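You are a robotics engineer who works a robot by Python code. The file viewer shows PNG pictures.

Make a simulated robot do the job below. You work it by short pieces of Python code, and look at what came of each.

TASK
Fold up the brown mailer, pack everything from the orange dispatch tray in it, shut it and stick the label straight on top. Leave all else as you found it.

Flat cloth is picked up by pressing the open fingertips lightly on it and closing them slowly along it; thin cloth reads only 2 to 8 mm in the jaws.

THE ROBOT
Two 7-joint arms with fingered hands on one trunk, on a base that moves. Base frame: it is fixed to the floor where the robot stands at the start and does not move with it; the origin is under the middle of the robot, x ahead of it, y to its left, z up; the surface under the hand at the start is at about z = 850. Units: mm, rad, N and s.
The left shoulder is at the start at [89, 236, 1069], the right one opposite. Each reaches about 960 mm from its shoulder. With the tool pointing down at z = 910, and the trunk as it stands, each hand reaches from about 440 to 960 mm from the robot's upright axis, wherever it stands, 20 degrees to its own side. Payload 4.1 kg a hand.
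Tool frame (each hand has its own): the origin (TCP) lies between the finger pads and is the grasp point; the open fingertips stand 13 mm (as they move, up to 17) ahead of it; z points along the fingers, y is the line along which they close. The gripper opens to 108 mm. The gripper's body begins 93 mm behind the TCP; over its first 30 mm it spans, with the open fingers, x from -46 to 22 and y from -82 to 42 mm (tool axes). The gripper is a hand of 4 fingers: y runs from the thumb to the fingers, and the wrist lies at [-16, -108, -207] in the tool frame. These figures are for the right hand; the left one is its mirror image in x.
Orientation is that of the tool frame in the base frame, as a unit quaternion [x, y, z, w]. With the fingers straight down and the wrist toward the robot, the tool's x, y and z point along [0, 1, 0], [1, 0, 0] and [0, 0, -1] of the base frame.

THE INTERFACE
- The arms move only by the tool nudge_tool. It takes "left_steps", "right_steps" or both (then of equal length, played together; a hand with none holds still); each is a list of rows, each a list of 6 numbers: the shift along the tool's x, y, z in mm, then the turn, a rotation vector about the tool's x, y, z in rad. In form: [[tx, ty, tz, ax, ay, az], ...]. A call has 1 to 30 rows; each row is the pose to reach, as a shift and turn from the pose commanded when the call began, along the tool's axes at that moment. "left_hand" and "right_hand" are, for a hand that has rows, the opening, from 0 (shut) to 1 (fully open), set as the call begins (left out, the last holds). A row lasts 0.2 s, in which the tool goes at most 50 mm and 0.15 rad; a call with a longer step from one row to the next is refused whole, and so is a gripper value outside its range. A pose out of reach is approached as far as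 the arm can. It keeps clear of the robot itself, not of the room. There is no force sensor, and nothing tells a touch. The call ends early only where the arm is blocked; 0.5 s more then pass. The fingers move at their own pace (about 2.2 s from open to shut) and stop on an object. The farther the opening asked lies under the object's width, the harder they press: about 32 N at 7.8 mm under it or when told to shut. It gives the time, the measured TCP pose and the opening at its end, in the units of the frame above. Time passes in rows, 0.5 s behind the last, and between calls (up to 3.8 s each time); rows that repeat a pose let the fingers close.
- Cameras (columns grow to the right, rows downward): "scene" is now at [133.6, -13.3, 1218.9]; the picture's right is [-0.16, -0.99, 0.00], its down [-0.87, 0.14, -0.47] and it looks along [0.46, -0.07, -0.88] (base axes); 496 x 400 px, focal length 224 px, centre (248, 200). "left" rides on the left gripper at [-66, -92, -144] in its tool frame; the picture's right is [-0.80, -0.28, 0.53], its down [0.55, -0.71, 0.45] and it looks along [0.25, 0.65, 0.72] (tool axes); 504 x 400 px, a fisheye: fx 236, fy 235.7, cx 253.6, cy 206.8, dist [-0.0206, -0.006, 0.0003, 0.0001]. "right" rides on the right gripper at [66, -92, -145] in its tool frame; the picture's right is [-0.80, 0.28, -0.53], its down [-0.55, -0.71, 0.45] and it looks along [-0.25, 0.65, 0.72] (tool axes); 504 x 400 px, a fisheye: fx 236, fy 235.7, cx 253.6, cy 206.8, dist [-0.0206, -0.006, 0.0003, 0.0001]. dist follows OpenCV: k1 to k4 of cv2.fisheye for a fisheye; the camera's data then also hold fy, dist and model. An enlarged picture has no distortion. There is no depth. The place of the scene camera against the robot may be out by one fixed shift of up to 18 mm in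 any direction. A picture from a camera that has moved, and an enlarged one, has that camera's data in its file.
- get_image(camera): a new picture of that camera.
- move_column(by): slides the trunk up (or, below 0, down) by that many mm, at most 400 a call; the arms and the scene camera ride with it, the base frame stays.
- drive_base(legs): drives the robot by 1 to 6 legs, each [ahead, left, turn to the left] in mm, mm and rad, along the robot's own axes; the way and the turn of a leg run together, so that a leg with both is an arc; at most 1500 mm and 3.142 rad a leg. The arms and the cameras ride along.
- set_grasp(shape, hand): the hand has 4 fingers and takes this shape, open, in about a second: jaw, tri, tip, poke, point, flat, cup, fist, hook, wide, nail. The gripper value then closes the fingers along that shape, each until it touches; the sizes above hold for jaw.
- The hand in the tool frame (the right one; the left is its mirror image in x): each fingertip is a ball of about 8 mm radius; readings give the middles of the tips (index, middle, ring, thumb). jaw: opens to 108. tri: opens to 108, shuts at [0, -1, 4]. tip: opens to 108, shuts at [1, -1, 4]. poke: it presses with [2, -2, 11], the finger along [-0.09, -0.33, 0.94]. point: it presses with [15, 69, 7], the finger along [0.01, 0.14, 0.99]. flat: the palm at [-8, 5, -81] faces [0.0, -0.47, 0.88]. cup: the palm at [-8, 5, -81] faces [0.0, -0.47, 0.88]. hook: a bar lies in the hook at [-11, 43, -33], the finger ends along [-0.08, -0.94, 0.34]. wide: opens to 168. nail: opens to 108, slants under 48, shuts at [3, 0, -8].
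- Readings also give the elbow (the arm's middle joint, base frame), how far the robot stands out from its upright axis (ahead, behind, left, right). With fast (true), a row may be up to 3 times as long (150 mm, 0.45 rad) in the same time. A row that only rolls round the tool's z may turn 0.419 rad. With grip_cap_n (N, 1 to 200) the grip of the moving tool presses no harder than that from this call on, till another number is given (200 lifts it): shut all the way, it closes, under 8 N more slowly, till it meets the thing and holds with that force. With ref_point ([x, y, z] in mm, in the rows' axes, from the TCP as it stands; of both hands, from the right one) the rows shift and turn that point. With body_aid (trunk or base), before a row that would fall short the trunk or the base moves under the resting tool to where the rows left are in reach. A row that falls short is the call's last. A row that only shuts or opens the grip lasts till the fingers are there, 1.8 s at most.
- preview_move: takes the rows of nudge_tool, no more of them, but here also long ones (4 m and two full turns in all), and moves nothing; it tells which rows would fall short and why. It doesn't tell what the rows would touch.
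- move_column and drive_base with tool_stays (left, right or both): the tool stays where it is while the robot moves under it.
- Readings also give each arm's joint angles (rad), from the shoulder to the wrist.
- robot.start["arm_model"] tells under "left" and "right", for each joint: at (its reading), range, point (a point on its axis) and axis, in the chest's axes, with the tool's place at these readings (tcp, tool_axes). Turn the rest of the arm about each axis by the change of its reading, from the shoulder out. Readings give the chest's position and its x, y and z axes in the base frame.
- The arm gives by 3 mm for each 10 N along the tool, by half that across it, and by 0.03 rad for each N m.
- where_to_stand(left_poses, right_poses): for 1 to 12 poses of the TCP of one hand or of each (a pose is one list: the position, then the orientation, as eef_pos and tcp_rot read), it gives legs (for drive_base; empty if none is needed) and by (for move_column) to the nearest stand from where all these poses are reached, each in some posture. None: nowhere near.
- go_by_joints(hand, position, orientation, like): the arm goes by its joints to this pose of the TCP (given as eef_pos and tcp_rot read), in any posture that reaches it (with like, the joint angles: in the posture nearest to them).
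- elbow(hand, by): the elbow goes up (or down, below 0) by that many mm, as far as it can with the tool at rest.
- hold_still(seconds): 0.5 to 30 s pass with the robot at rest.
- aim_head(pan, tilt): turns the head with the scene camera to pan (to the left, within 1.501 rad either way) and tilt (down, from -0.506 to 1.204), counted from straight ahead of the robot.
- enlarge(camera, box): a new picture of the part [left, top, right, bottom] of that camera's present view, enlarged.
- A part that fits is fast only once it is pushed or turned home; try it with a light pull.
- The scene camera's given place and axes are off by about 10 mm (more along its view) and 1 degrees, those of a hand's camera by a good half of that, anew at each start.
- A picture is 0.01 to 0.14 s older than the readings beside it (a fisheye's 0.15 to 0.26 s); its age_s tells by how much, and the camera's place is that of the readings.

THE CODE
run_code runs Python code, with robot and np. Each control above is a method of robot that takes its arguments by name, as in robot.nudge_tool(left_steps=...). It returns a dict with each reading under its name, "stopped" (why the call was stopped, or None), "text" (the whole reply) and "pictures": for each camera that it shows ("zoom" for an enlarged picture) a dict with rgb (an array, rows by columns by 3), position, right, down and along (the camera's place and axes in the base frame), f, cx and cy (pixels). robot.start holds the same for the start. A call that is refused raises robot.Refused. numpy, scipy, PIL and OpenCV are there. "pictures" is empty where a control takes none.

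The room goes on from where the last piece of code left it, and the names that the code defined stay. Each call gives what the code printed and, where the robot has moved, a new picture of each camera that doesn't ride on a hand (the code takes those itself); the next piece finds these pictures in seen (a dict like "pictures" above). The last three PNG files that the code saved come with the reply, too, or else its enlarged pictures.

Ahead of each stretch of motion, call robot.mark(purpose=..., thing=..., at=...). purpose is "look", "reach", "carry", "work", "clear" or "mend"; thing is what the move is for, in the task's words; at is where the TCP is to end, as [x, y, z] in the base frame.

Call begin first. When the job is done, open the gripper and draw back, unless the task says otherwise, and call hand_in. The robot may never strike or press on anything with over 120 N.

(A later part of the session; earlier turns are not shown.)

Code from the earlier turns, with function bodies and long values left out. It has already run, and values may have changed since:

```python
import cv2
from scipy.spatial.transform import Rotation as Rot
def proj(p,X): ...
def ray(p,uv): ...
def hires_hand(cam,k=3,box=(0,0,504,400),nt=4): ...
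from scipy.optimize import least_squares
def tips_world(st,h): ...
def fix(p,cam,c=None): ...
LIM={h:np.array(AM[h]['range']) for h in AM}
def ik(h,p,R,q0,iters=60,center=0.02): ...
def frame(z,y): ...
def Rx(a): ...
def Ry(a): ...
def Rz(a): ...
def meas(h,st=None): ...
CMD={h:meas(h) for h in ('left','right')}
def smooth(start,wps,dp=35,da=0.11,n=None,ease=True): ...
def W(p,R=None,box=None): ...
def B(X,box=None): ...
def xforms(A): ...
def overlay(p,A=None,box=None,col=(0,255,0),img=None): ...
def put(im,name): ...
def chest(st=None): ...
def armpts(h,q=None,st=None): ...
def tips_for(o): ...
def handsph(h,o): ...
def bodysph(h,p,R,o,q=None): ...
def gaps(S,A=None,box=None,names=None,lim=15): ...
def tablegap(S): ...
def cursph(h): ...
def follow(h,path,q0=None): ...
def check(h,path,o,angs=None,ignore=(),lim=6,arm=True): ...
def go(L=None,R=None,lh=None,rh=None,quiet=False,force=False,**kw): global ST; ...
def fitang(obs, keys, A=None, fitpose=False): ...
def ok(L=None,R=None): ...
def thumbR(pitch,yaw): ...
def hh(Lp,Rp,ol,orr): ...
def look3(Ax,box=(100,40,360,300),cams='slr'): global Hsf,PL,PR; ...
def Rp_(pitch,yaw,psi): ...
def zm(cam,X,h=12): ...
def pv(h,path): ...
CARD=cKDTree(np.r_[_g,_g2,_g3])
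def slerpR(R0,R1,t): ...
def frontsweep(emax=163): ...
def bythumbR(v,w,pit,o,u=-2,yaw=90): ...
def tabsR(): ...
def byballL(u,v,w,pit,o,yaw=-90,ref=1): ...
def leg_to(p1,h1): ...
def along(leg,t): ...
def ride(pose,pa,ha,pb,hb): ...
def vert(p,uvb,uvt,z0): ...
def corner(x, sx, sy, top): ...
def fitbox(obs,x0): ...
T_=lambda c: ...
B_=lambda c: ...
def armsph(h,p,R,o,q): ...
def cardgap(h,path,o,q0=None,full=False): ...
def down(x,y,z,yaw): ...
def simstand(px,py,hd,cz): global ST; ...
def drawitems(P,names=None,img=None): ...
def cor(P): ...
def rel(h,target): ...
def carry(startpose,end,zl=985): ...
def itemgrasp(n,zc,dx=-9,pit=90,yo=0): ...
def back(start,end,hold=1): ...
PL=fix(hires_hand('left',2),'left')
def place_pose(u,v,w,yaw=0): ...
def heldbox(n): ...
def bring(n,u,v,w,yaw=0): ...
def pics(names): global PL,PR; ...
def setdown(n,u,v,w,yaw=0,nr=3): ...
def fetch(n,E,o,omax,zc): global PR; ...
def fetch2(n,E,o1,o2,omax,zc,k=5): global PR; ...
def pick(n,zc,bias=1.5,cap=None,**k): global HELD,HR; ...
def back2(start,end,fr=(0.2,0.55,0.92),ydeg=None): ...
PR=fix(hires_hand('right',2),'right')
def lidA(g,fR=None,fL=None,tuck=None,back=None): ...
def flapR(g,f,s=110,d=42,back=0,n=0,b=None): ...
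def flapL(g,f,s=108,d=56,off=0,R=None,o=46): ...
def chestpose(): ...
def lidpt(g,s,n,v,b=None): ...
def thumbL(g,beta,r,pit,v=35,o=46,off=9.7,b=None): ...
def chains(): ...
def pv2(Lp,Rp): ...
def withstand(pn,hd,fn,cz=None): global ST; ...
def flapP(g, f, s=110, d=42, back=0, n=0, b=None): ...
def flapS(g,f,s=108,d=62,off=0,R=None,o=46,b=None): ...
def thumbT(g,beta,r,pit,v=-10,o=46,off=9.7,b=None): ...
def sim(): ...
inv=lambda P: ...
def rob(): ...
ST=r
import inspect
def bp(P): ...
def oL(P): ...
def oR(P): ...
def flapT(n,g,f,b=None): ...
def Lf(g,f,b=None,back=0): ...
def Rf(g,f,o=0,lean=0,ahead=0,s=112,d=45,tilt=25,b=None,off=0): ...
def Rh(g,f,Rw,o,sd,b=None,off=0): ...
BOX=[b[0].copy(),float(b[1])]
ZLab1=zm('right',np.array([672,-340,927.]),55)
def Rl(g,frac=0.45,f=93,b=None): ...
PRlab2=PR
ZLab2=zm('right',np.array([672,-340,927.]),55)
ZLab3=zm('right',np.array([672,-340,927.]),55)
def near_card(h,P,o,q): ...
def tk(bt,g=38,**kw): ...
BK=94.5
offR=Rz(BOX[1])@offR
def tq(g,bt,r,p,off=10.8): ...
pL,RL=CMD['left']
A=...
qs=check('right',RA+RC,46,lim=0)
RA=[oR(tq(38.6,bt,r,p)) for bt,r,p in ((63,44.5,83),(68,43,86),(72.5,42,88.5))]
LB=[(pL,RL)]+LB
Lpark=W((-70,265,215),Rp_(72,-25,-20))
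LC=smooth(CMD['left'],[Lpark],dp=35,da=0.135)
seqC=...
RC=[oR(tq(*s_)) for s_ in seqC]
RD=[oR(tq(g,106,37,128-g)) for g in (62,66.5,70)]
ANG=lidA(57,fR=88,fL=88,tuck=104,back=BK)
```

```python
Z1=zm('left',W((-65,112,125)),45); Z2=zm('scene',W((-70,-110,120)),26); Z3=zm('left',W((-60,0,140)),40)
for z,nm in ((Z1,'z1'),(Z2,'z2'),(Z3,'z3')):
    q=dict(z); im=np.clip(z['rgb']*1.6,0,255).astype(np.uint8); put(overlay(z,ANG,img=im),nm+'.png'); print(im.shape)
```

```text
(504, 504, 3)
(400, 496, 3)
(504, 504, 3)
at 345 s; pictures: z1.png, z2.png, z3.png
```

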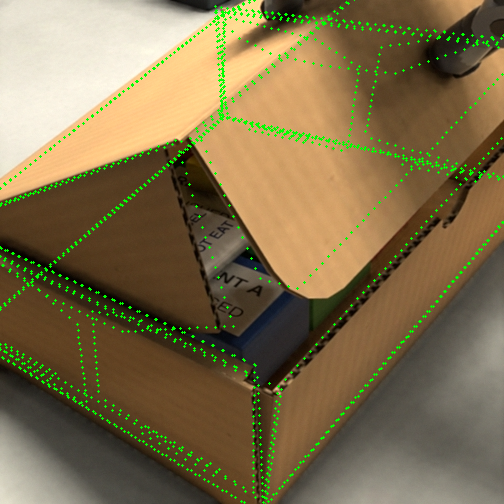

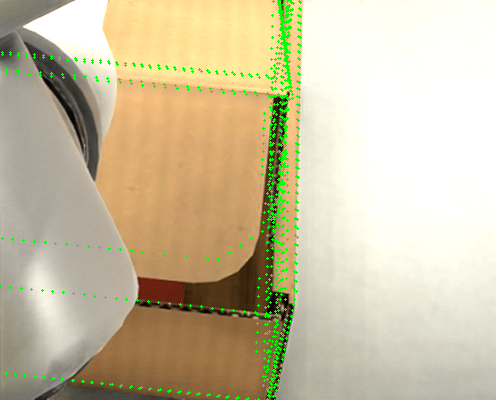

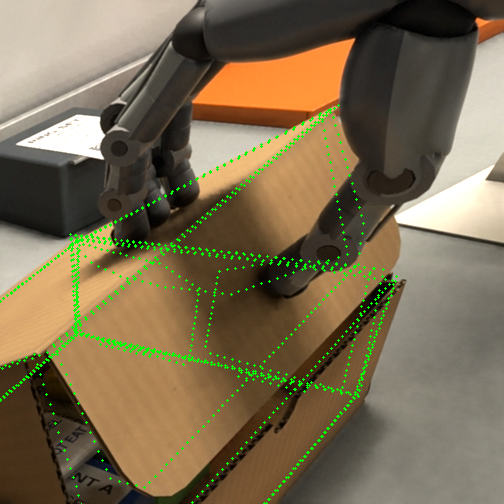

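```python
def vline(obs,x0):
    """(u,w) of a line along v, from picture points on it"""
    def f(x):
        out=[]
        for P,uv in obs:
            d=ray(P,*uv) if ray.__code__.co_argcount==3 else ray(P,uv)
            d=d[1] if isinstance(d,tuple) else d
            o=B(P['position']); d=np.array(d)@Rz(BOX[1]); n=np.array([d[2],-d[0]]); n/=np.linalg.norm(n)
            out.append(n@(x-o[[0,2]]))
        return out
    s=least_squares(f,np.array(x0,float)); return s.x.round(1),np.round(s.fun,1)
e=vline([(Z2,(160,281)),(Z1,(370,259)),(PR,(400,628))],(-90,110)); print('edge',e)
h_=vline([(Z2,(180,84)),(Z1,(240,98)),(PR,(380,380))],(-60,175)); print('hinge',h_)
f_=vline([(Z2,(180,309)),(Z1,(370,290)),(PR,(450,678))],(-95,82)); print('front top',f_)
H=np.array([87-82.5*np.cos(np.radians(180-BK)),81.5]); print(H)
d1=h_[0]-H; d2=e[0]-h_[0]; g_=np.degrees(np.arctan2(-d1[0],d1[1])); print('g',g_,np.linalg.norm(d1),'beta',np.degrees(np.arctan2(-d2[0],d2[1]))-g_,np.linalg.norm(d2),'edge radius',np.linalg.norm(e[0]-H),'front radius',np.linalg.norm(f_[0]-H))
print(B(tips_world(ST,'right')).round(1))
```

```text
edge (array([-103.5,  116.6]), array([-2.8, -0.5,  3.3]))
hinge (array([-71.2, 185.3]), array([ 1.3, -1.6,  0.3]))
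front top (array([-93.8,  79.6]), array([-1.2, -0.9,  2.1]))
[80.527 81.5  ]
g 55.623075246292416 183.83568842890176 beta 99.19588656611867 75.91429377923502 edge radius 187.34458249292047 front radius 174.3374783922238
[[-27.2   2.  161.5]
 [-26.6 -15.7 161.7]
 [-30.2 -33.8 164.3]
 [-86.7  -9.1 141.9]]
at 345 s; pictures: none, as the robot has not moved
```

```python
def onv(P,uv,v):
    o=B(P['position']); d=ray(P,uv)@Rz(BOX[1]); return (o+d*(v-o[1])/d[1]).round(1)
for nm,uv,v in (('lid corner',(178,141),119),('tuck top',(190,140),114),('tuck side end',(281,277),114),('tuck corner end',(326,297),97),('flap tip',(219,329),121),('front top corner',(274,391),127),('side top front',(254,385),129),('base corner',(265,503),129)):
    print(nm,onv(Z1,uv,v))
obs=[(Z1,'lid',(339,119),(178,141)),(Z1,'tuck',(339,114),(190,140)),(Z1,'tuck',(398,114),(281,277)),(Z1,'tuck',(415,96),(326,297)),
     (Z2,'tuck',(339,-114),(273,95)),(Z2,'tuck',(415,-96),(207,282)),(PR,'lid',(339,119),(241,289)),(PR,'tuck',(339,-114),(705,600)),(PR,'tuck',(415,-96),(585,709)),(PR,'tuck',(415,96),(183,502))]
a,b=fitang(obs,['lid','tuck','back']); 
def tip(A): T=xforms(A)['tuck']; return (T@[415,0,-0.7,1])[[0,2]].round(1),(T@[339,0,-0.7,1])[[0,2]].round(1)
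print(tip(a), 'g',a['lid']+a['back']-90)
for dg in (0,4,8,12): print(dg,tip(dict(a,lid=a['lid']+dg)))
for nm in ('tuck','lid'):
    T=xforms(a)[nm]; print(nm,((B(tips_world(ST,'right'))-T[:3,3])@T[:3,:3]).round(1).tolist())
```

```text
lid corner [-58.7 119.  172.4]
tuck top [-59.6 114.  170. ]
tuck side end [-89.4 114.  122.6]
tuck corner end [-95.5  97.  102.9]
flap tip [-69.8 121.   92.1]
front top corner [-93.6 127.   79.9]
side top front [-87.5 129.   80.7]
base corner [-89.8 129.   11.1]
{'lid': np.float64(55.8), 'tuck': np.float64(92.5), 'back': np.float64(92.0)} [412.2 -59.7 853. ] 12.26 res [ 2.  1. -1. -6. -3.  3.  6. -7. 11. -1.  9. -3. -0.  7. -2.  3. -4.  1. 10.  6.]
(array([-96.9, 106.2]), array([-59.2, 172.2])) g 57.75867142039175
0 (array([-96.9, 106.2]), array([-59.2, 172.2]))
4 (array([-98.2,  93.5]), array([-65.2, 162. ]))
8 (array([-98.5,  80.7]), array([-70.4, 151.3]))
12 (array([-98.,  68.]), array([-74.9, 140.4]))
tuck [[332.4, 2.0, 32.4], [331.9, -15.7, 32.9], [331.5, -33.8, 28.5], [378.9, -9.1, -9.5]]
lid [[306.2, 2.0, -8.8], [305.7, -15.7, -9.3], [310.2, -33.8, -9.5], [346.1, -9.1, 39.5]]
at 345 s; pictures: none, as the robot has not moved
```

```python
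BK=92.0
offR=meas('right')[0]-CMD['right'][0]; dRot=meas('right')[1]@CMD['right'][1].T
def fq(g,al,o=41.5,s=136.5,n=9.3,v=-15.7,p=None):
    R=thumbR(90+al-g if p is None else p,0); tp=np.array([-9.8,tips_for(o)[1][1]+0.4,3.8])
    return W(lidpt(g,s,n-0.7,v,BK)-R@tp,R)
print(bp(meas('right')),bp(fq(57.8,38.8,46)),bp(fq(59,35.5)),bp(fq(62.5,33)))
RE=[oR(fq(g,al)) for g,al in ((58.3,36.5),(59.5,34),(61.5,33),(62.5,33))]
print(ok(None,RE))
robot.mark(purpose='work',thing='tuck flap and lid of the mailer',at=RE[-1][0].round().tolist())
go(None,RE,rh=41.5/168)
ANG=lidA(62.5,fR=88,fL=88,tuck=104,back=BK)
print('off',(B(meas('right')[0])-B(CMD['right'][0])).round(1),ST['right_fingertips'])
Z1=zm('left',W((-65,112,115)),45); Z2=zm('scene',W((-70,-110,110)),26); PR=fix(hires_hand('right',2),'right')
for z,nm in ((Z1,'z1'),(Z2,'z2'),(PR,'r')):
    im=np.clip(z['rgb']*1.6,0,255).astype(np.uint8); put(overlay(z,ANG,img=im),nm+'.png')
```

```text
[-57.2  -5.9 155.1] [-57.4  -5.9 155.3] [-56.2  -5.9 151.5] [-59.7  -5.9 141.6]
OK
t 346.6 chest z 1336.3
left tcp [ 289.2  185.8 1067.3] dev [ 1.6  1.4 -0.7] rot dev [-0.001 -0.003  0.   ] open 21.9 q [ 0.49  1.38 -0.84  1.76 -0.84  0.42  2.41] elb [-175.  357. 1277.]
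right tcp [355.8 -80.8 994.5] dev [-0.8  0.2  1. ] rot dev [-0.001  0.006 -0.002] open 45.1 q [ 1.56  0.3  -1.84  1.96 -2.73  1.8  -0.84] elb [ 356. -315. 1340.]
off [-0.7  0.4  1. ] [[7.6, 29.8, 3.9], [-9.8, 31.1, 3.7], [-27.9, 28.5, 0.2], [-2.5, -29.4, 2.9]]
at 347 s; pictures: scene, z1.png, z2.png, r.png
```

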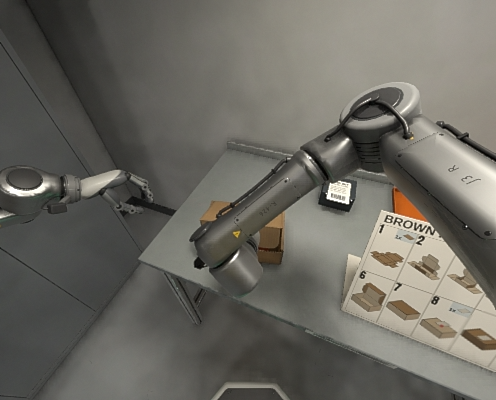

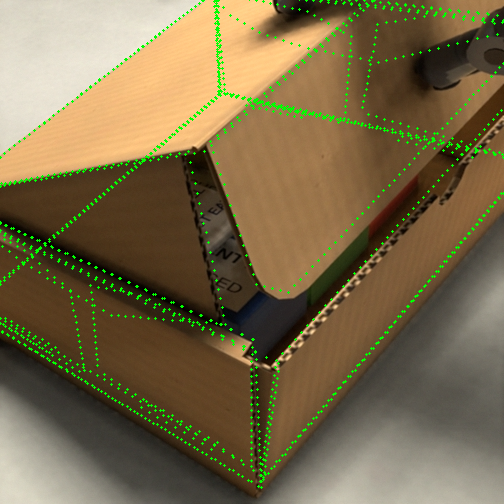

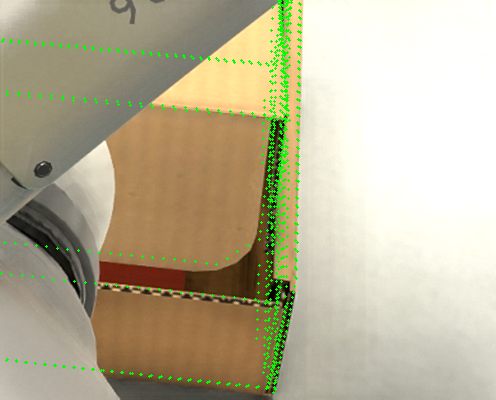

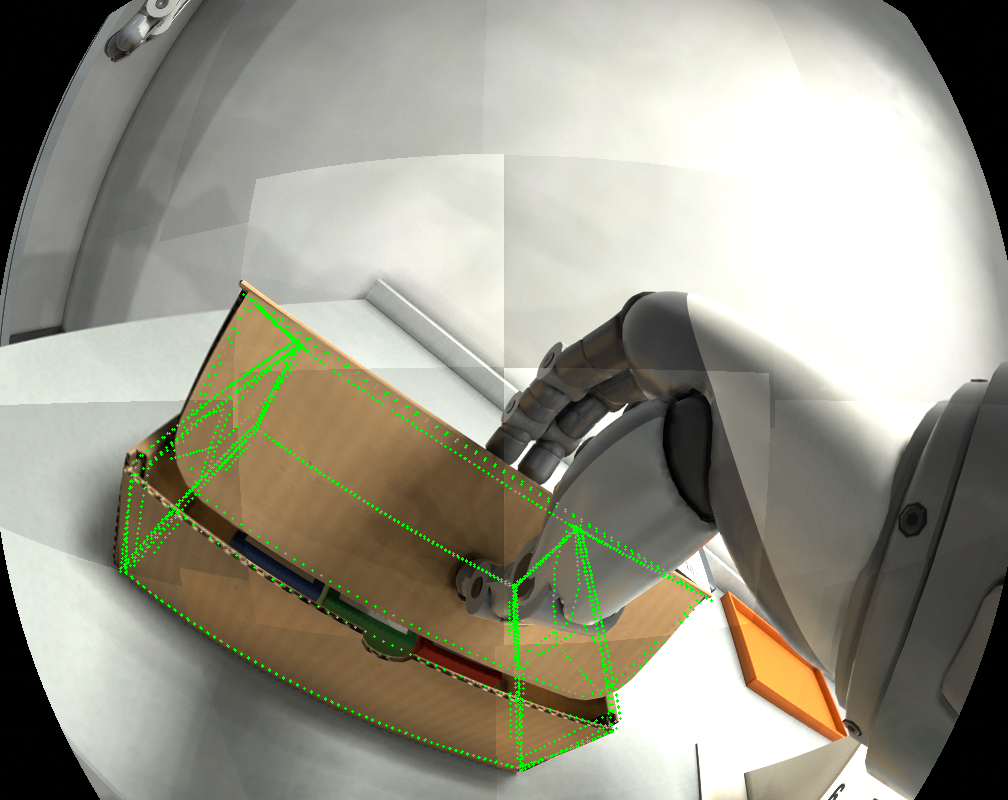

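```python
RF=[oR(fq(g,32.5)) for g in (65,68,71)]
print(ok(None,RF)); check('right',RF,43,angs=[lidA(g,fR=88,fL=88,tuck=102,back=BK) for g in (65,68,71)],lim=20)
go(None,RF)
ANG=lidA(71,fR=88,fL=88,tuck=103,back=BK)
print('off',(B(meas('right')[0])-B(CMD['right'][0])).round(1),ST['right_fingertips'])
Z1=zm('left',W((-65,112,100)),45); Z2=zm('scene',W((-70,-110,100)),26); PR=fix(hires_hand('right',2),'right')
for z,nm in ((Z1,'z1'),(Z2,'z2'),(PR,'r')):
    im=np.clip(z['rgb']*1.6,0,255).astype(np.uint8); put(overlay(z,ANG,img=im),nm+'.png')
```

```text
OK
right 3 rows; tight: {'lid': (-1.3, 0, 2), 'tuck': (-4.0, 36, 0), 'front': (9.1, 36, 2)} | q end [ 1.83 -0.09 -2.27  1.82 -2.46  1.71 -0.31] elbow y -231.0 -178.0
t 347.7 chest z 1334.6
left tcp [ 289.3  186.  1067.4] dev [ 1.7  1.6 -0.6] rot dev [-0.001 -0.003  0.   ] open 21.9 q [ 0.49  1.39 -0.84  1.77 -0.84  0.42  2.42] elb [-175.  357. 1277.]
right tcp [349.7 -81.3 972.8] dev [0.1 1.2 1.5] rot dev [-0.001  0.004 -0.001] open 44.2 q [ 1.57  0.15 -2.    1.91 -2.79  1.93 -0.68] elb [ 328. -268. 1318.]
off [0.4 1.2 1.5] [[7.9, 29.3, 4.0], [-9.8, 31.1, 3.7], [-28.2, 27.6, 0.5], [-2.5, -29.4, 2.9]]
at 348 s; pictures: scene, z1.png, z2.png, r.png
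```

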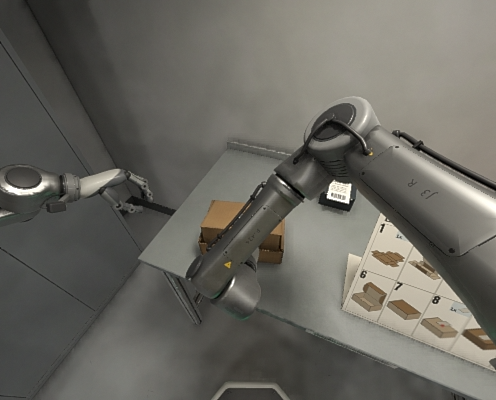

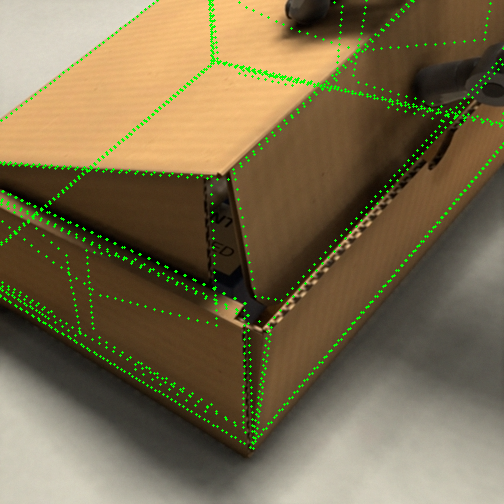

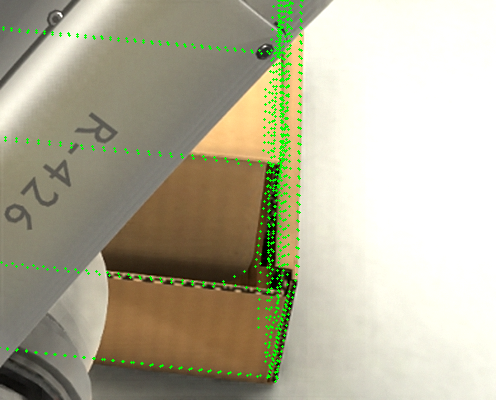

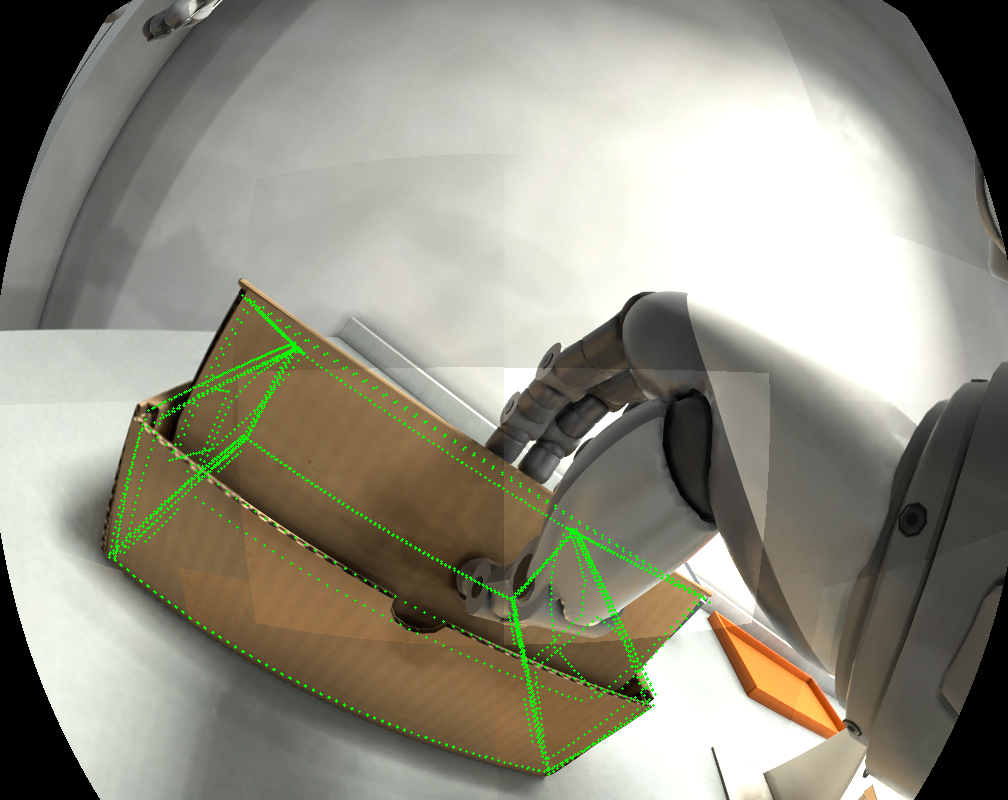

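```python
offR=meas('right')[0]-CMD['right'][0]
T=xforms(ANG)['lid']; tl=((B(tips_world(ST,'right'))-T[:3,3])@T[:3,:3]); print(tl.round(1))
seqG=[(71.3,56),(72,63),(74,70),(77.5,77),(82,83),(86,86),(89,87),(90.5,87)]
RG=[oR(fq(g,0,s=136.5-8.3*np.radians(g+p-122.5),p=p,n=9.0)) for g,p in seqG]
print(ok(None,RG),cardgap('right',RG,42).min())
for P,(g,p) in zip(RG,seqG):
    A=lidA(g,fR=88,fL=88,tuck=float(np.interp(g,[71,80,90],[95,92,90])),back=BK); S=bodysph('right',P[0]+offR,P[1],42); print(g,p,gaps(S[:36],A,names=['lid'],lim=99),gaps(S[36:],A,names=['tuck','front'],lim=99))
robot.mark(purpose='work',thing='lid of the mailer',at=RG[-1][0].round().tolist())
go(None,RG)
ANG=lidA(90,fR=88,fL=88,tuck=90,back=BK)
print('off',(B(meas('right')[0])-B(CMD['right'][0])).round(1),ST['right_fingertips'],B(tips_world(ST,'right')).round(1))
Z1=zm('left',W((-65,112,80)),45); Z2=zm('scene',W((-70,-110,80)),26); PR=fix(hires_hand('right',2),'right')
for z,nm in ((Z1,'z1'),(Z2,'z2'),(PR,'r')):
    im=np.clip(z['rgb']*1.6,0,255).astype(np.uint8); put(im,nm+'.png')
```

```text
[[304.3   0.1 -10.4]
 [303.6 -17.6 -12.1]
 [308.2 -36.  -10.9]
 [337.  -10.3  38.4]]
OK 233.0
71.3 56 {'lid': (-1.2, 0)} {'tuck': (-5.2, 0), 'front': (11.9, 0)}
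72 63 {'lid': (-1.2, 0)} {'tuck': (-1.2, 0), 'front': (15.5, 0)}
74 70 {'lid': (-1.3, 0)} {'tuck': (2.4, 0), 'front': (17.1, 0)}
77.5 77 {'lid': (-1.3, 0)} {'tuck': (5.2, 0), 'front': (15.9, 0)}
82 83 {'lid': (-1.3, 0)} {'tuck': (6.5, 0), 'front': (12.0, 0)}
86 86 {'lid': (-1.3, 0)} {'tuck': (6.7, 0), 'front': (6.5, 0)}
89 87 {'lid': (-1.3, 0)} {'tuck': (7.2, 0), 'front': (1.6, 0)}
90.5 87 {'lid': (-1.3, 0)} {'tuck': (7.6, 0), 'front': (-0.9, 0)}
t 349.8 chest z 1336.3
left tcp [ 289.2  185.9 1067.4] dev [ 1.6  1.5 -0.6] rot dev [-0.001 -0.003  0.   ] open 21.9 q [ 0.49  1.39 -0.84  1.77 -0.84  0.42  2.41] elb [-179.  355. 1279.]
right tcp [342.3 -80.8 943.2] dev [0.5 1.5 0.4] rot dev [0.002 0.004 0.002] open 42.5 q [ 1.6   0.38 -1.85  1.8  -2.35  1.3  -0.98] elb [ 364. -342. 1364.]
off [0.8 1.3 0.4] [[9.2, 26.5, 3.9], [-9.9, 28.3, 5.0], [-27.3, 28.5, -0.4], [-1.7, -29.0, 1.6]] [[ -46.1    3.5   87.6]
 [ -44.3  -15.6   86.6]
 [ -44.3  -33.    91.9]
 [-101.7   -7.5   87.2]]
at 350 s; pictures: scene, z1.png, z2.png, r.png
```

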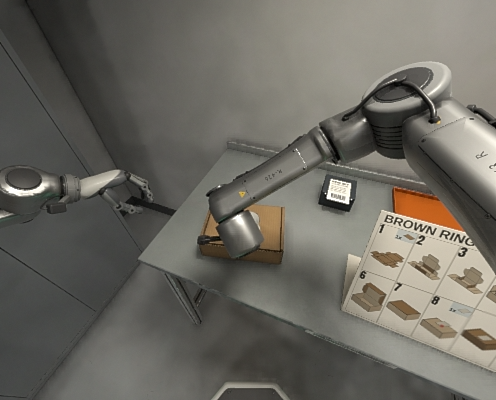

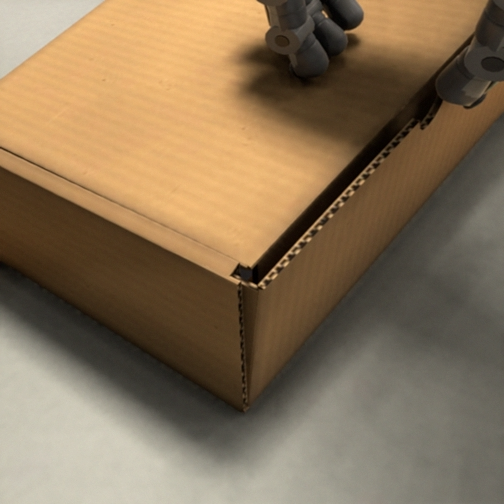

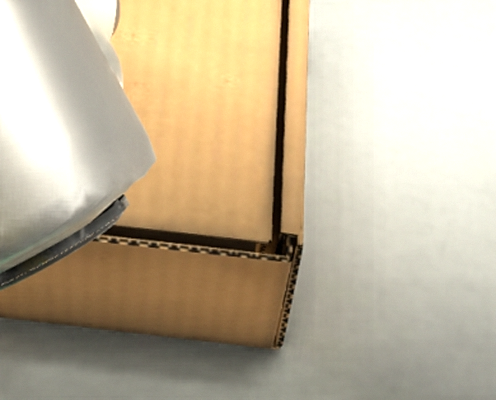

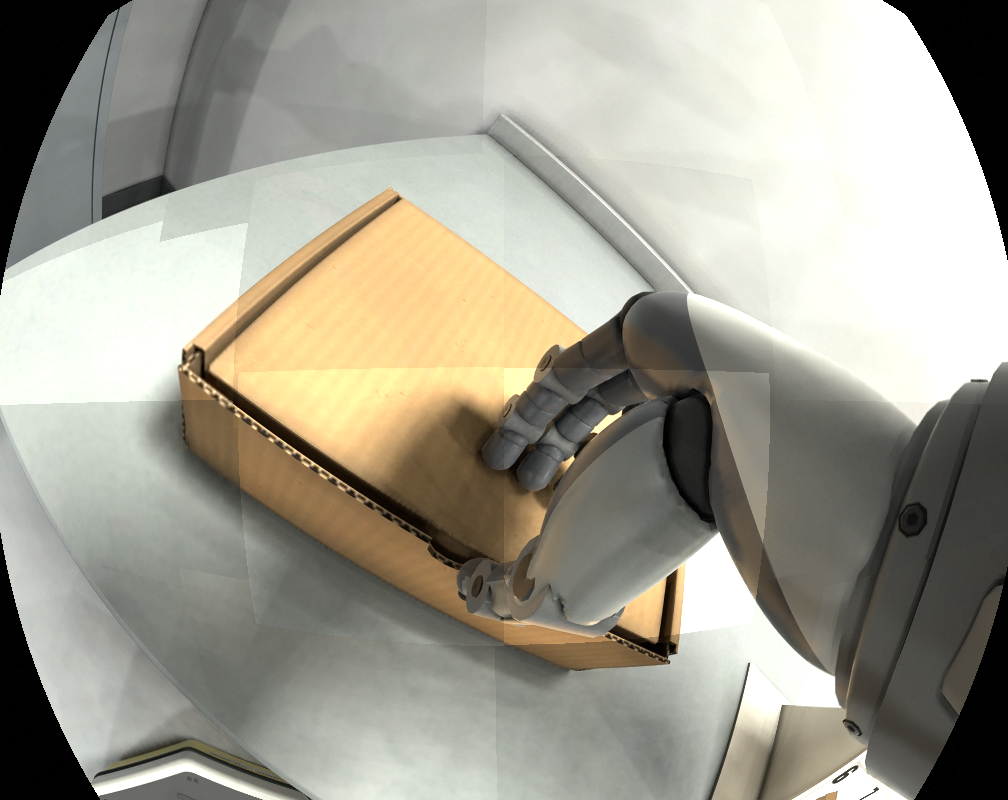

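```python
z=robot.enlarge(camera='scene',box=[385,275,496,365])['pictures']['zoom']
ZS=zm('scene',np.array([672,-340,927.]),26)
put(cv2.resize(z['rgb'],None,fx=2,fy=2,interpolation=cv2.INTER_CUBIC),'card.png')
def tile(zs,name,k=1.0):
    ims=[np.clip(z['rgb']*k,0,255).astype(np.uint8) for z in zs]; H=max(i.shape[0] for i in ims); Wd=max(i.shape[1] for i in ims)
    ims=[np.pad(i,((0,H-i.shape[0]),(0,Wd-i.shape[1]),(0,0))) for i in ims]
    while len(ims)%2: ims.append(np.zeros_like(ims[0]))
    put(np.vstack([np.hstack(ims[i:i+2]) for i in range(0,len(ims),2)]),name); print(H,Wd)
tile([ZLab1,ZLab2,ZLab3,ZS],'lab.png')
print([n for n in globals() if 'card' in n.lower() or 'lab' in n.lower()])
import os; print(os.getcwd(),[f for f in os.listdir('.') if f.endswith('.png')])
```

```text
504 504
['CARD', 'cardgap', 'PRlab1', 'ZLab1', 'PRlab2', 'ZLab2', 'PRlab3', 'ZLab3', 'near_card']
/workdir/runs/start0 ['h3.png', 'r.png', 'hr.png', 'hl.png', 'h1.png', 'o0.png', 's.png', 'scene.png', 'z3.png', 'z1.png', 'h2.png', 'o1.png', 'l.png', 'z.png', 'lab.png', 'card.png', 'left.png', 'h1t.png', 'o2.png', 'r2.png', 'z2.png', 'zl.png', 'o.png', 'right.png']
at 350 s; pictures: card.png, lab.png
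```

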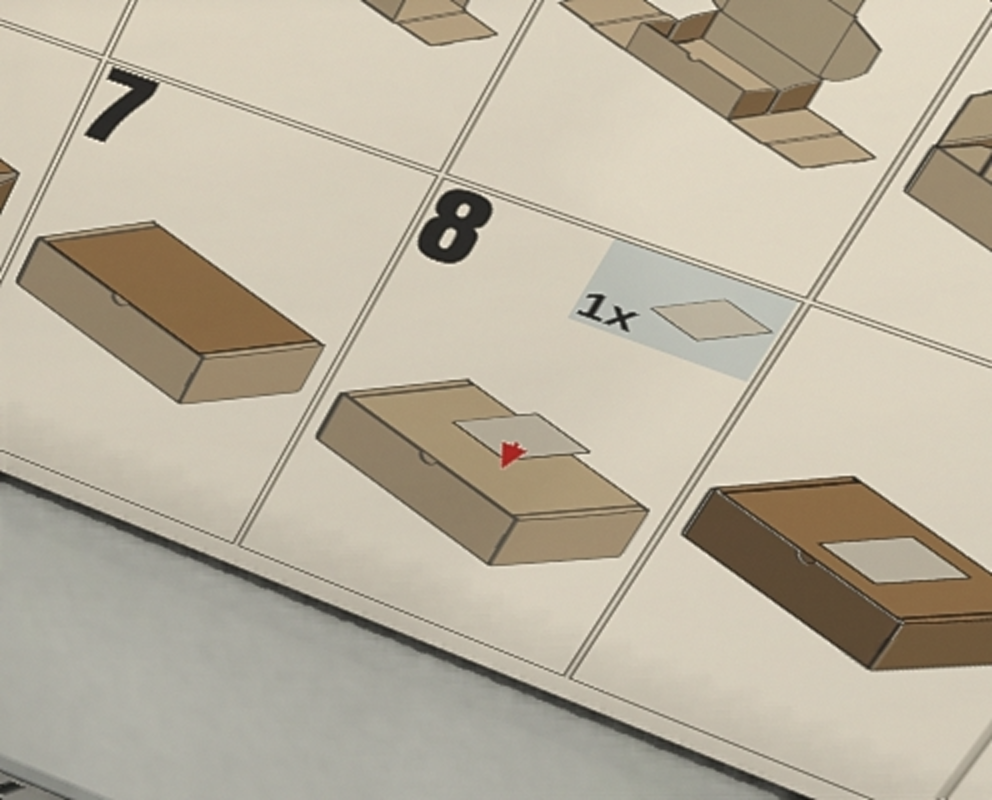

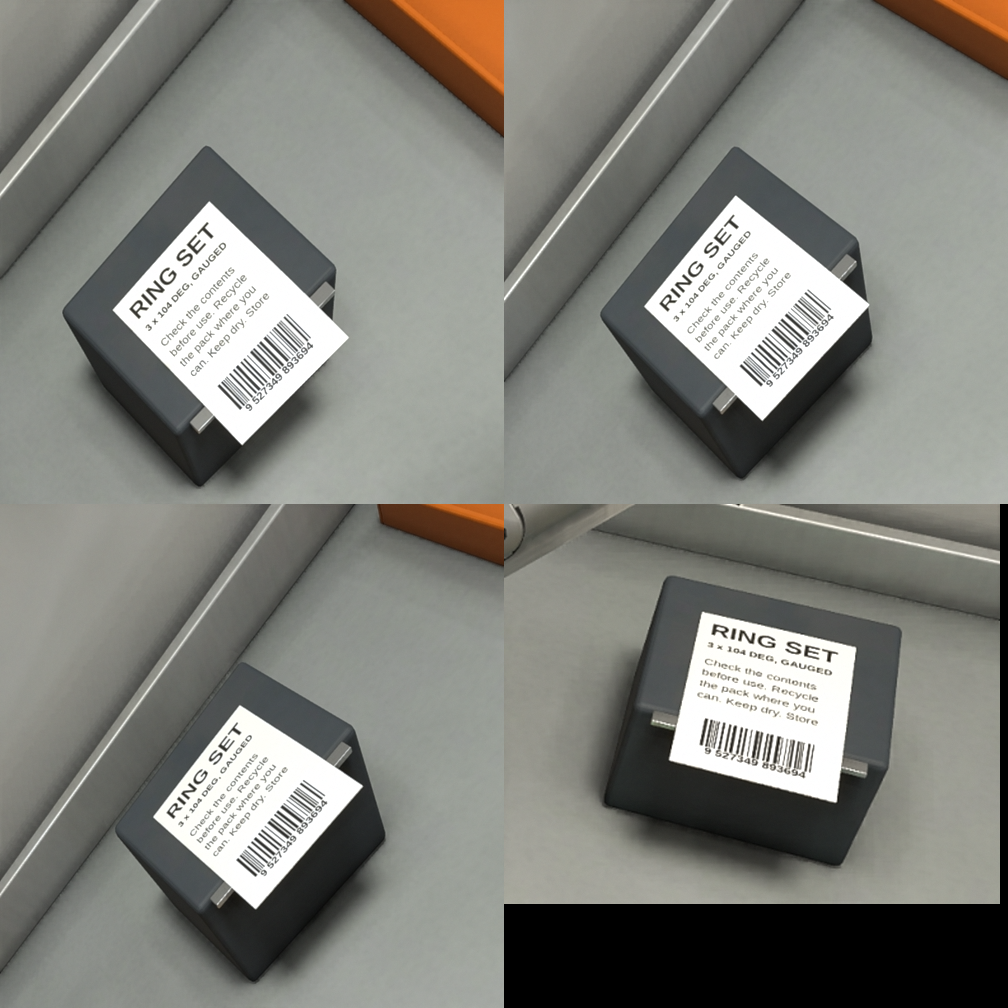

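```python
from scipy.ndimage import map_coordinates
def quadfit(P,c0,w=4):
    """refine 4 corners of a white quad by fitting its edges"""
    g=P['rgb'].astype(float)[...,2]; c0=np.array(c0,float); Ls=[]; cen=c0.mean(0)
    for i in range(4):
        a,b=c0[i],c0[(i+1)%4]; d=(b-a)/np.linalg.norm(b-a); n=np.array([-d[1],d[0]]); n*=np.sign(n@((a+b)/2-cen)); pts=[]
        for t in np.linspace(0.08,0.92,40):
            s=np.arange(-w,w+.01,0.25); q=a+(b-a)*t+s[:,None]*n; pr=map_coordinates(g,[q[:,1],q[:,0]],order=1); gr=-np.gradient(pr); gr[gr<gr.max()*0.5]=0
            if gr.sum()>0: pts.append(a+(b-a)*t+n*(gr@s/gr.sum()))
        pts=np.array(pts)
        for _ in range(3):
            m=pts.mean(0); v=np.linalg.svd(pts-m)[2][1]; r=abs((pts-m)@v); pts=pts[r<=max(0.3,np.percentile(r,85))]
        Ls.append((v,v@m))
    return np.array([np.linalg.solve([Ls[i-1][0],Ls[i][0]],[Ls[i-1][1],Ls[i][1]]) for i in range(4)])
Q=[(ZLab1,[(113,310),(210,202),(349,337),(243,445)]),(ZLab2,[(140,300),(232,196),(365,307),(259,421)]),(ZLab3,[(155,312),(240,201),(363,282),(254,405)]),(ZS,[(198,108),(352,143),(332,298),(165,258)])]
Q=[(P,quadfit(P,c)) for P,c in Q]
def tri2(obs):
    A_=np.zeros((3,3)); b_=np.zeros(3)
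    for P,uv in obs:
        d=ray(P,uv); M=np.eye(3)-np.outer(d,d); A_+=M; b_+=M@P['position']
    X=np.linalg.solve(A_,b_); return X,[round(float(np.linalg.norm(np.cross(X-P['position'],ray(P,uv)))),1) for P,uv in obs]
for sel in (slice(0,3),slice(0,4)):
    C=[tri2([(P,c[i]) for P,c in Q[sel]]) for i in range(4)]
    for X,r in C: print(X.round(1),r)
    C=np.array([c[0] for c in C]); print('sides',[np.linalg.norm(C[i]-C[(i+1)%4]).round(1) for i in range(4)],'yaw',np.degrees(np.arctan2(*((C[0]+C[1]-C[2]-C[3])[[1,0]]))).round(2))
LABC=C
for nm,pts in (('bar L front',[(198,433),(218,414),(218,404),(148,223)]),('bar R front',[(334,292),(353,265),(350,251),(363,272)]),('top NL',[(177,432),(200,417),(204,404),None]),('bottom NL',[(199,486),(238,478),(255,476),(101,304)])):
    X,r=tri2([(P,uv) for (P,_),uv in zip(Q,pts) if uv]); print(nm,X.round(1),r)
```

```text
[ 736.2 -305.1  928.2] [1.5, 1.8, 0.8]
[ 732.9 -381.   928. ] [1.4, 1.7, 0.8]
[ 619.6 -377.   925.8] [1.2, 1.5, 0.6]
[ 622.9 -300.6  926. ] [1.2, 1.4, 0.6]
sides [np.float64(75.9), np.float64(113.3), np.float64(76.5), np.float64(113.4)] yaw -2.15
[ 737.6 -305.6  926.3] [1.5, 1.4, 1.6, 1.5]
[ 734.5 -382.   925.9] [1.4, 1.4, 1.7, 1.4]
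[ 620.4 -377.7  924.1] [1.0, 1.4, 1.3, 1.0]
[ 624.  -301.   923.9] [1.0, 1.3, 1.4, 1.0]
sides [np.float64(76.4), np.float64(114.2), np.float64(76.7), np.float64(113.7)] yaw -2.26
bar L front [ 650.6 -290.8  919.1] [1.3, 1.3, 2.5, 2.0]
bar R front [ 645.9 -390.8  920.3] [0.7, 2.0, 1.8, 0.6]
top NL [ 659.5 -283.6  920.4] [2.2, 2.0, 2.1]
bottom NL [ 661.7 -283.1  845.9] [1.9, 1.5, 2.8, 1.9]
at 350 s; pictures: none, as the robot has not moved
```

```python
LABY=-2.25; LABN=np.array([622.0,-339.3,924.8])   # middle of the near edge
def upR(pitch,yaw): return Rz(yaw)@Ry(pitch)@frame([1,0,0],[0,0,-1])
def labP(pitch,yaw,back=0,up_=0,depth=13.5,side=0):
    R=upR(pitch,yaw); c=LABN+Rz(LABY)@np.array([depth,side,0])      # centre between index and middle tips
    return c-R@np.array([0.5,0,4])-Rz(yaw)@np.array([back,0,0])+[0,0,up_],R
S=handsph('left',24); print('finger side profile',[(z,round((S[abs(S[:,2]-z)<8][:,1]+S[abs(S[:,2]-z)<8][:,3]).max())) for z in (0,-15,-30,-45,-60,-75,-90,-105,-120)])
S=handsph('left',0); print('shut',[(z,round((S[abs(S[:,2]-z)<8][:,1]+S[abs(S[:,2]-z)<8][:,3]).max())) for z in (0,-15,-30,-45,-60,-75,-90,-105,-120)])
def rollpath(P0,P1,mid,n=8):
    pass
for yaw in (-2.25,-10,-18):
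    G=labP(6,yaw)
    mid=(W((-110,60,230)),Rz(-10)@Ry(40)@Rx(-95)@frame([1,0,0],[0,0,1]))
    mid2=(np.array([470,-260,1040.]),Rz(yaw)@Ry(15)@Rx(-165)@frame([1,0,0],[0,0,1]))
    Lp=smooth(CMD['left'],[mid,mid2,labP(6,yaw,back=55,up_=10),G],dp=45,da=0.14)
    qs=follow('left',Lp); print(yaw,len(Lp),qs[-1][0].round(2),[round(e) for q,e in qs])
    print(cardgap('left',Lp,24)); S=armsph('left',*G,24,qs[-1][0]); print('table',tablegap(S),gaps(S,ANG,lim=60))
    print(pv('left',Lp[-30:] if len(Lp)>30 else Lp))
print(armpts('left',qs[-1][0])[2].round())
```

```text
finger side profile [(0, 34), (-15, 45), (-30, 54), (-45, 54), (-60, 50), (-75, 47), (-90, 42), (-105, 29), (-120, 2)]
shut [(0, 23), (-15, 38), (-30, 51), (-45, 51), (-60, 48), (-75, 46), (-90, 42), (-105, 29), (-120, 2)]
-2.25 29 [ 0.77 -0.37  0.19  0.77 -0.87 -0.89  2.97] [0, 0, 0, 0, 0, 0, 0, 0, 0, 0, 0, 0, 0, 0, 0, 0, 0, 0, 0, 0, 51, 111, 173, 228, 276, 324, 374, 419, 439]
[562. 554. 545. 535. 522. 505. 488. 469. 449. 427. 392. 352. 321. 294. 270. 249. 230. 213. 197. 182. 160. 134. 104.  70.  37.   1. -40. -22. -43.]
table (23.4, 6) {}
left hand would fall short: row 14, 15, 16, 17, 18, 19, 20, 21, 22, 23, 24, 25, 26, 27, 28, 29 (row 14: the arm would meet the other arm; short by 23.0 mm and 0.14 rad; the last pose is in reach with the trunk moved by -400.0 mm; with body_aid the robot looks 
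-10 28 [ 0.76 -0.37  0.13  0.76 -0.7  -0.82  2.97] [0, 0, 0, 0, 0, 0, 0, 0, 0, 0, 0, 0, 0, 0, 0, 0, 0, 0, 0, 0, 51, 110, 165, 210, 254, 304, 358, 384]
[563. 555. 546. 537. 523. 507. 489. 470. 449. 426. 387. 347. 315. 288. 265. 246. 229. 213. 198. 182. 157. 125.  92.  55.  18. -20. -15. -32.]
table (23.4, 6) {}
left hand would fall short: row 13, 14, 15, 16, 17, 18, 19, 20, 21, 22, 23, 24, 25, 26, 27, 28 (row 13: the arm would meet the other arm; short by 4.0 mm and 0.017 rad; the last pose is in reach with the trunk moved by -450.0 mm; with body_aid the robot looks 
-18 28 [ 0.8  -0.37  0.04  0.7  -0.47 -0.75  2.97] [0, 0, 0, 0, 0, 0, 0, 0, 0, 0, 0, 0, 0, 0, 0, 0, 0, 0, 0, 0, 1, 54, 103, 139, 174, 218, 273, 304]
[563. 556. 548. 540. 527. 511. 494. 476. 456. 434. 398. 356. 322. 293. 270. 253. 238. 224. 201. 179. 157. 128. 106.  74.  41.  11.   2.  -8.]
table (23.4, 6) {}
left hand would fall short: row 14, 15, 16, 17, 18, 19, 20, 21, 22, 23, 24, 25, 26, 27, 28 (row 14: the arm would meet the other arm; short by 26.0 mm and 0.122 rad; the last pose is in reach with the trunk moved by -400.0 mm; with body_aid the robot looks for
[[-150.  -92. 1336.]
 [-158.  -19. 1342.]
 [ -81.  -45. 1261.]
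 [ 122. -104. 1093.]
 [ 222. -124. 1052.]
 [ 453.  -91. 1044.]
 [ 490.  -87. 1004.]]
at 350 s; pictures: scene
```

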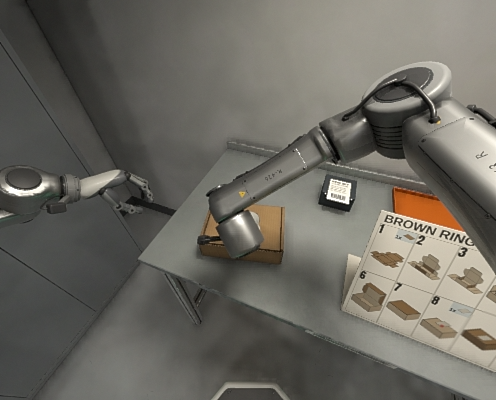

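```python
print(LIM['left'].round(2).tolist()); print(LIM['right'].round(2).tolist()); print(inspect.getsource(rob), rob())
rng=np.random.default_rng(0)
def sols(h,P,n=60,o=24,show=8):
    c,A=chest(); out=[]
    for _ in range(n):
        q,ep,er,_p=ik(h,A.T@(P[0]-c),A.T@P[1],rng.uniform(LIM[h][:,0],LIM[h][:,1])*0.8,iters=70)
        if ep<1 and er<0.01 and not any(abs(q-x[0]).max()<0.35 for x in out):
            S=armsph(h,*P,o,q); m=np.min(np.minimum(q-LIM[h][:,0],LIM[h][:,1]-q))
            out.append((q,round(m,2),round((CARD.query(S[:,:3])[0]-S[:,3]).min()),round(min(v[0] for v in gaps(S[60:],ANG,lim=9999).values())),armpts(h,q)[2][3].round()))
    out.sort(key=lambda x:-x[1])
    for x in out[:show]: print('  ',x[0].round(2),'margin',x[1],'card',x[2],'box',x[3],'elbow',x[4])
    return out
def plcP(pitch=18,h=None,yawoff=0):
    R=upR(pitch,0)@Ry(0); far=np.array([55,-19,81.]); c=far-Ry(pitch)@np.array([100.5,0,0])
    return W(c-R@np.array([0.5,0,4]),R)
for yaw in (-2.25,-18):
    print('L pick',yaw); sols('left',labP(6,yaw))
print('L place'); sols('left',plcP())
for yaw in (-2.25,-18):
    print('R pick',yaw); sols('right',labP(6,yaw))
print('R place'); sols('right',plcP());
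```

```text
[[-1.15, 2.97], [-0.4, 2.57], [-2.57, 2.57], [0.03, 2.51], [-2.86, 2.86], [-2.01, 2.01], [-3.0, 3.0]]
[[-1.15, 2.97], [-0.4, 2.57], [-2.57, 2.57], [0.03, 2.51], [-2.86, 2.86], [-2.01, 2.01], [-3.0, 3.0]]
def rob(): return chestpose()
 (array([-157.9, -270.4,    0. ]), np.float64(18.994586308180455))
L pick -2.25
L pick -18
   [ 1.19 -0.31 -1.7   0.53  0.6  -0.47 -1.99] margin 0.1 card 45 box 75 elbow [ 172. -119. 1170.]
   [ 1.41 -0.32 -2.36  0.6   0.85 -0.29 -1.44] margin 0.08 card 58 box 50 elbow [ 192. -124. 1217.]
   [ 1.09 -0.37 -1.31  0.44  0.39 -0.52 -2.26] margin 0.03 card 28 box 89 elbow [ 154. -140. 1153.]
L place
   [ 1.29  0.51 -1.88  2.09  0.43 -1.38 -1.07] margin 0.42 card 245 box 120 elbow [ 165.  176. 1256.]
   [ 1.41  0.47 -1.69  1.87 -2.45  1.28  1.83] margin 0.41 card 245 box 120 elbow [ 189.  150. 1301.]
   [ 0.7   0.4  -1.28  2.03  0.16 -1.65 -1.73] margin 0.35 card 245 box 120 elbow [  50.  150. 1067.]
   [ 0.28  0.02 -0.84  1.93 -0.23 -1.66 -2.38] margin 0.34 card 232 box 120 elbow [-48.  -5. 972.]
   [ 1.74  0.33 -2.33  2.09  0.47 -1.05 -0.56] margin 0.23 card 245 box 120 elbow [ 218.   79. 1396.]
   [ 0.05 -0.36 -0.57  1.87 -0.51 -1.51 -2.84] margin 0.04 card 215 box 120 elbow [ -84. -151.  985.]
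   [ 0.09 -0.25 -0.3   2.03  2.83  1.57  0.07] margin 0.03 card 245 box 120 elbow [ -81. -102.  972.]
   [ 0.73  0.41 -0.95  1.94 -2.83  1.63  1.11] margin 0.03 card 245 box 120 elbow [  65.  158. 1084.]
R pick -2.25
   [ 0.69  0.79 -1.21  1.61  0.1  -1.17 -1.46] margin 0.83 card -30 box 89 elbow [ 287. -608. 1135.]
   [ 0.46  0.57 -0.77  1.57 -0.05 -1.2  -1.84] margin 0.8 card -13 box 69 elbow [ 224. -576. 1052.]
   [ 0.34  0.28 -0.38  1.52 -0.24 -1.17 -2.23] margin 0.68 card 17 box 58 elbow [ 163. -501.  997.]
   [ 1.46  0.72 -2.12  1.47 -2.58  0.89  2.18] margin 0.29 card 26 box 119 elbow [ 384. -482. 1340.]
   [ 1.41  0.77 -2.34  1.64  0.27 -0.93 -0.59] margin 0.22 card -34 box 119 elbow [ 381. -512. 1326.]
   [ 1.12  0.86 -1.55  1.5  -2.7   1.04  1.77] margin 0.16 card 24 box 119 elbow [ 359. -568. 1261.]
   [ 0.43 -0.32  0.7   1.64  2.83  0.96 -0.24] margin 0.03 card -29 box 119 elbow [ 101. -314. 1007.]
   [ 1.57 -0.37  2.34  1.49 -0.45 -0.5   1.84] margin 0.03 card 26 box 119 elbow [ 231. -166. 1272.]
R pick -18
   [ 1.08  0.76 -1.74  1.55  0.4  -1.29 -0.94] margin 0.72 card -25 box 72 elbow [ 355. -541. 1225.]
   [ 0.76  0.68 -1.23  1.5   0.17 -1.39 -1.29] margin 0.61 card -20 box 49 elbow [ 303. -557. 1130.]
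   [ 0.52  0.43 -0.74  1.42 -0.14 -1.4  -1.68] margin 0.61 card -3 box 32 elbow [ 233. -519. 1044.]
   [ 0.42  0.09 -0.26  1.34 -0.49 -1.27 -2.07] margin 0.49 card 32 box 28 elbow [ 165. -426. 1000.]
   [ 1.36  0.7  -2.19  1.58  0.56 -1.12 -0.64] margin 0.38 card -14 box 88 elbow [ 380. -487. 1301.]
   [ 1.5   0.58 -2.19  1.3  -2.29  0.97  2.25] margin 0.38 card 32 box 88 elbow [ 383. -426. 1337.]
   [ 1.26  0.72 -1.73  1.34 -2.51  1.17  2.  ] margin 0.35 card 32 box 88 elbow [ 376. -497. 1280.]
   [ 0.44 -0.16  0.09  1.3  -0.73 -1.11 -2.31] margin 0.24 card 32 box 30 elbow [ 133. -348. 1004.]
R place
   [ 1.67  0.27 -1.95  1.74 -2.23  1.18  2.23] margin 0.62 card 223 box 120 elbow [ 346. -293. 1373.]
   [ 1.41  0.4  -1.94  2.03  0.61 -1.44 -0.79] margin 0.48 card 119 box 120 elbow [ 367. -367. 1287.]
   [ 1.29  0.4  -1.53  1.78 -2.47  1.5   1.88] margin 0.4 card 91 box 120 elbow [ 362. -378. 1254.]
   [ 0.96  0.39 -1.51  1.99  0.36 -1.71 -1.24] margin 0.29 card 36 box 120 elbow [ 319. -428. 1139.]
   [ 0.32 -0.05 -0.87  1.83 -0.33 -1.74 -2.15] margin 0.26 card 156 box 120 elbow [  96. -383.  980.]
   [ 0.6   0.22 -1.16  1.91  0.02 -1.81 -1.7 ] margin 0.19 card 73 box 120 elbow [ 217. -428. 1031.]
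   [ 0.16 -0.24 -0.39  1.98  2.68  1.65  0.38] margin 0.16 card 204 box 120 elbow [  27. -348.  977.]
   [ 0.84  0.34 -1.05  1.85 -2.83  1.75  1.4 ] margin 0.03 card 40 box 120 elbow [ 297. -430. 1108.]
at 350 s; pictures: none, as the robot has not moved
```

```python
def labP(pitch,yaw,back=0,up_=0,depth=14.3,side=0):
    R=Rz(LABY)@Ry(pitch)@Rz(yaw-LABY)@frame([1,0,0],[0,0,-1]); c=LABN+Rz(LABY)@np.array([depth,side,0])      # c: over the middle fingertip
    return c-R@np.array([-10,0,4])-Rz(yaw)@np.array([back,0,0])+[0,0,up_],R
qg=np.array([1.5,0.58,-2.19,1.3,-2.29,0.97,2.25])
for pitch in (0,5):
  for yaw in (-10,-15,-20,-25):
    for side in (8,18):
        out=[]
        for back in (0,30,60):
            P=labP(pitch,yaw,back=back,side=side); q,e=follow('right',[P,P],qg)[-1]; out.append(near_card('right',P,24,q)[:2])
        print(pitch,yaw,side,out,q.round(2))
P=labP(3,-18,side=14); q,e=follow('right',[P,P],qg)[-1]; S=armsph('right',*P,24,q); d=CARD.query(S[:,:3])[0]-S[:,3]
for i in np.argsort(d)[:8]: print(i,S[i].round(),d[i].round(),CARD.data[CARD.query(S[i,:3])[1]].round())
def dots(P,X,col=(0,255,0)):
    im=P['rgb'].copy()
    for a in proj(P,X):
        if np.isfinite(a).all() and abs(a).max()<5000: cv2.circle(im,(int(a[0]),int(a[1])),1,col,-1)
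    return im
Xc=CARD.data[CARD.data[:,1]>-415]; print(len(CARD.data),Xc.min(0).round(),Xc.max(0).round())
put(dots(PRlab2,Xc),'r.png'); put(dots(PL,Xc),'l.png')
```

```text
0 -10 8 [(10, 62), (-2, 62), (12, 62)] [ 1.46  0.61 -2.15  1.59 -2.6   1.2   2.43]
0 -10 18 [(17, 62), (8, 62), (20, 62)] [ 1.46  0.58 -2.15  1.57 -2.58  1.2   2.43]
0 -15 8 [(17, 62), (15, 62), (29, 62)] [ 1.45  0.57 -2.12  1.52 -2.51  1.23  2.42]
0 -15 18 [(26, 62), (25, 62), (38, 62)] [ 1.46  0.55 -2.12  1.5  -2.5   1.23  2.42]
0 -20 8 [(28, 62), (32, 62), (46, 62)] [ 1.45  0.53 -2.1   1.44 -2.43  1.26  2.41]
0 -20 18 [(38, 62), (42, 62), (55, 62)] [ 1.45  0.51 -2.1   1.42 -2.42  1.26  2.41]
0 -25 8 [(42, 62), (50, 62), (65, 62)] [ 1.44  0.5  -2.07  1.36 -2.36  1.29  2.4 ]
0 -25 18 [(51, 62), (60, 62), (74, 62)] [ 1.44  0.48 -2.07  1.34 -2.34  1.29  2.39]
5 -10 8 [(20, 62), (1, 62), (5, 62)] [ 1.47  0.65 -2.11  1.59 -2.52  1.13  2.33]
5 -10 18 [(25, 62), (10, 62), (14, 62)] [ 1.47  0.63 -2.11  1.57 -2.5   1.13  2.33]
5 -15 8 [(25, 62), (15, 62), (25, 62)] [ 1.46  0.61 -2.09  1.52 -2.44  1.17  2.33]
5 -15 18 [(32, 62), (25, 62), (34, 62)] [ 1.47  0.59 -2.09  1.5  -2.42  1.17  2.32]
5 -20 8 [(34, 62), (32, 62), (44, 62)] [ 1.46  0.57 -2.07  1.44 -2.36  1.21  2.32]
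5 -20 18 [(43, 62), (42, 62), (54, 62)] [ 1.46  0.55 -2.07  1.42 -2.34  1.21  2.31]
5 -25 8 [(46, 62), (50, 62), (63, 62)] [ 1.45  0.53 -2.04  1.36 -2.28  1.24  2.3 ]
5 -25 18 [(55, 62), (60, 62), (73, 62)] [ 1.45  0.51 -2.04  1.34 -2.27  1.25  2.29]
62 [ 469. -354. 1032.   27.] 32.0 [ 436. -403. 1027.]
63 [ 473. -338. 1025.   23.] 52.0 [ 438. -403. 1017.]
64 [ 477. -322. 1018.   18.] 72.0 [ 438. -403. 1017.]
73 [ 464. -319. 1208.   40.] 91.0 [ 420. -400. 1115.]
72 [ 470. -298. 1182.   40.] 92.0 [ 420. -400. 1115.]
65 [ 481. -305. 1011.   14.] 92.0 [ 439. -403. 1007.]
66 [ 441. -257. 1040.   50.] 95.0 [ 432. -402. 1047.]
74 [ 457. -340. 1233.   40.] 98.0 [ 420. -400. 1115.]
3397 [ 272. -415.  851.] [ 468. -394. 1115.]
at 350 s; pictures: r.png, l.png
```

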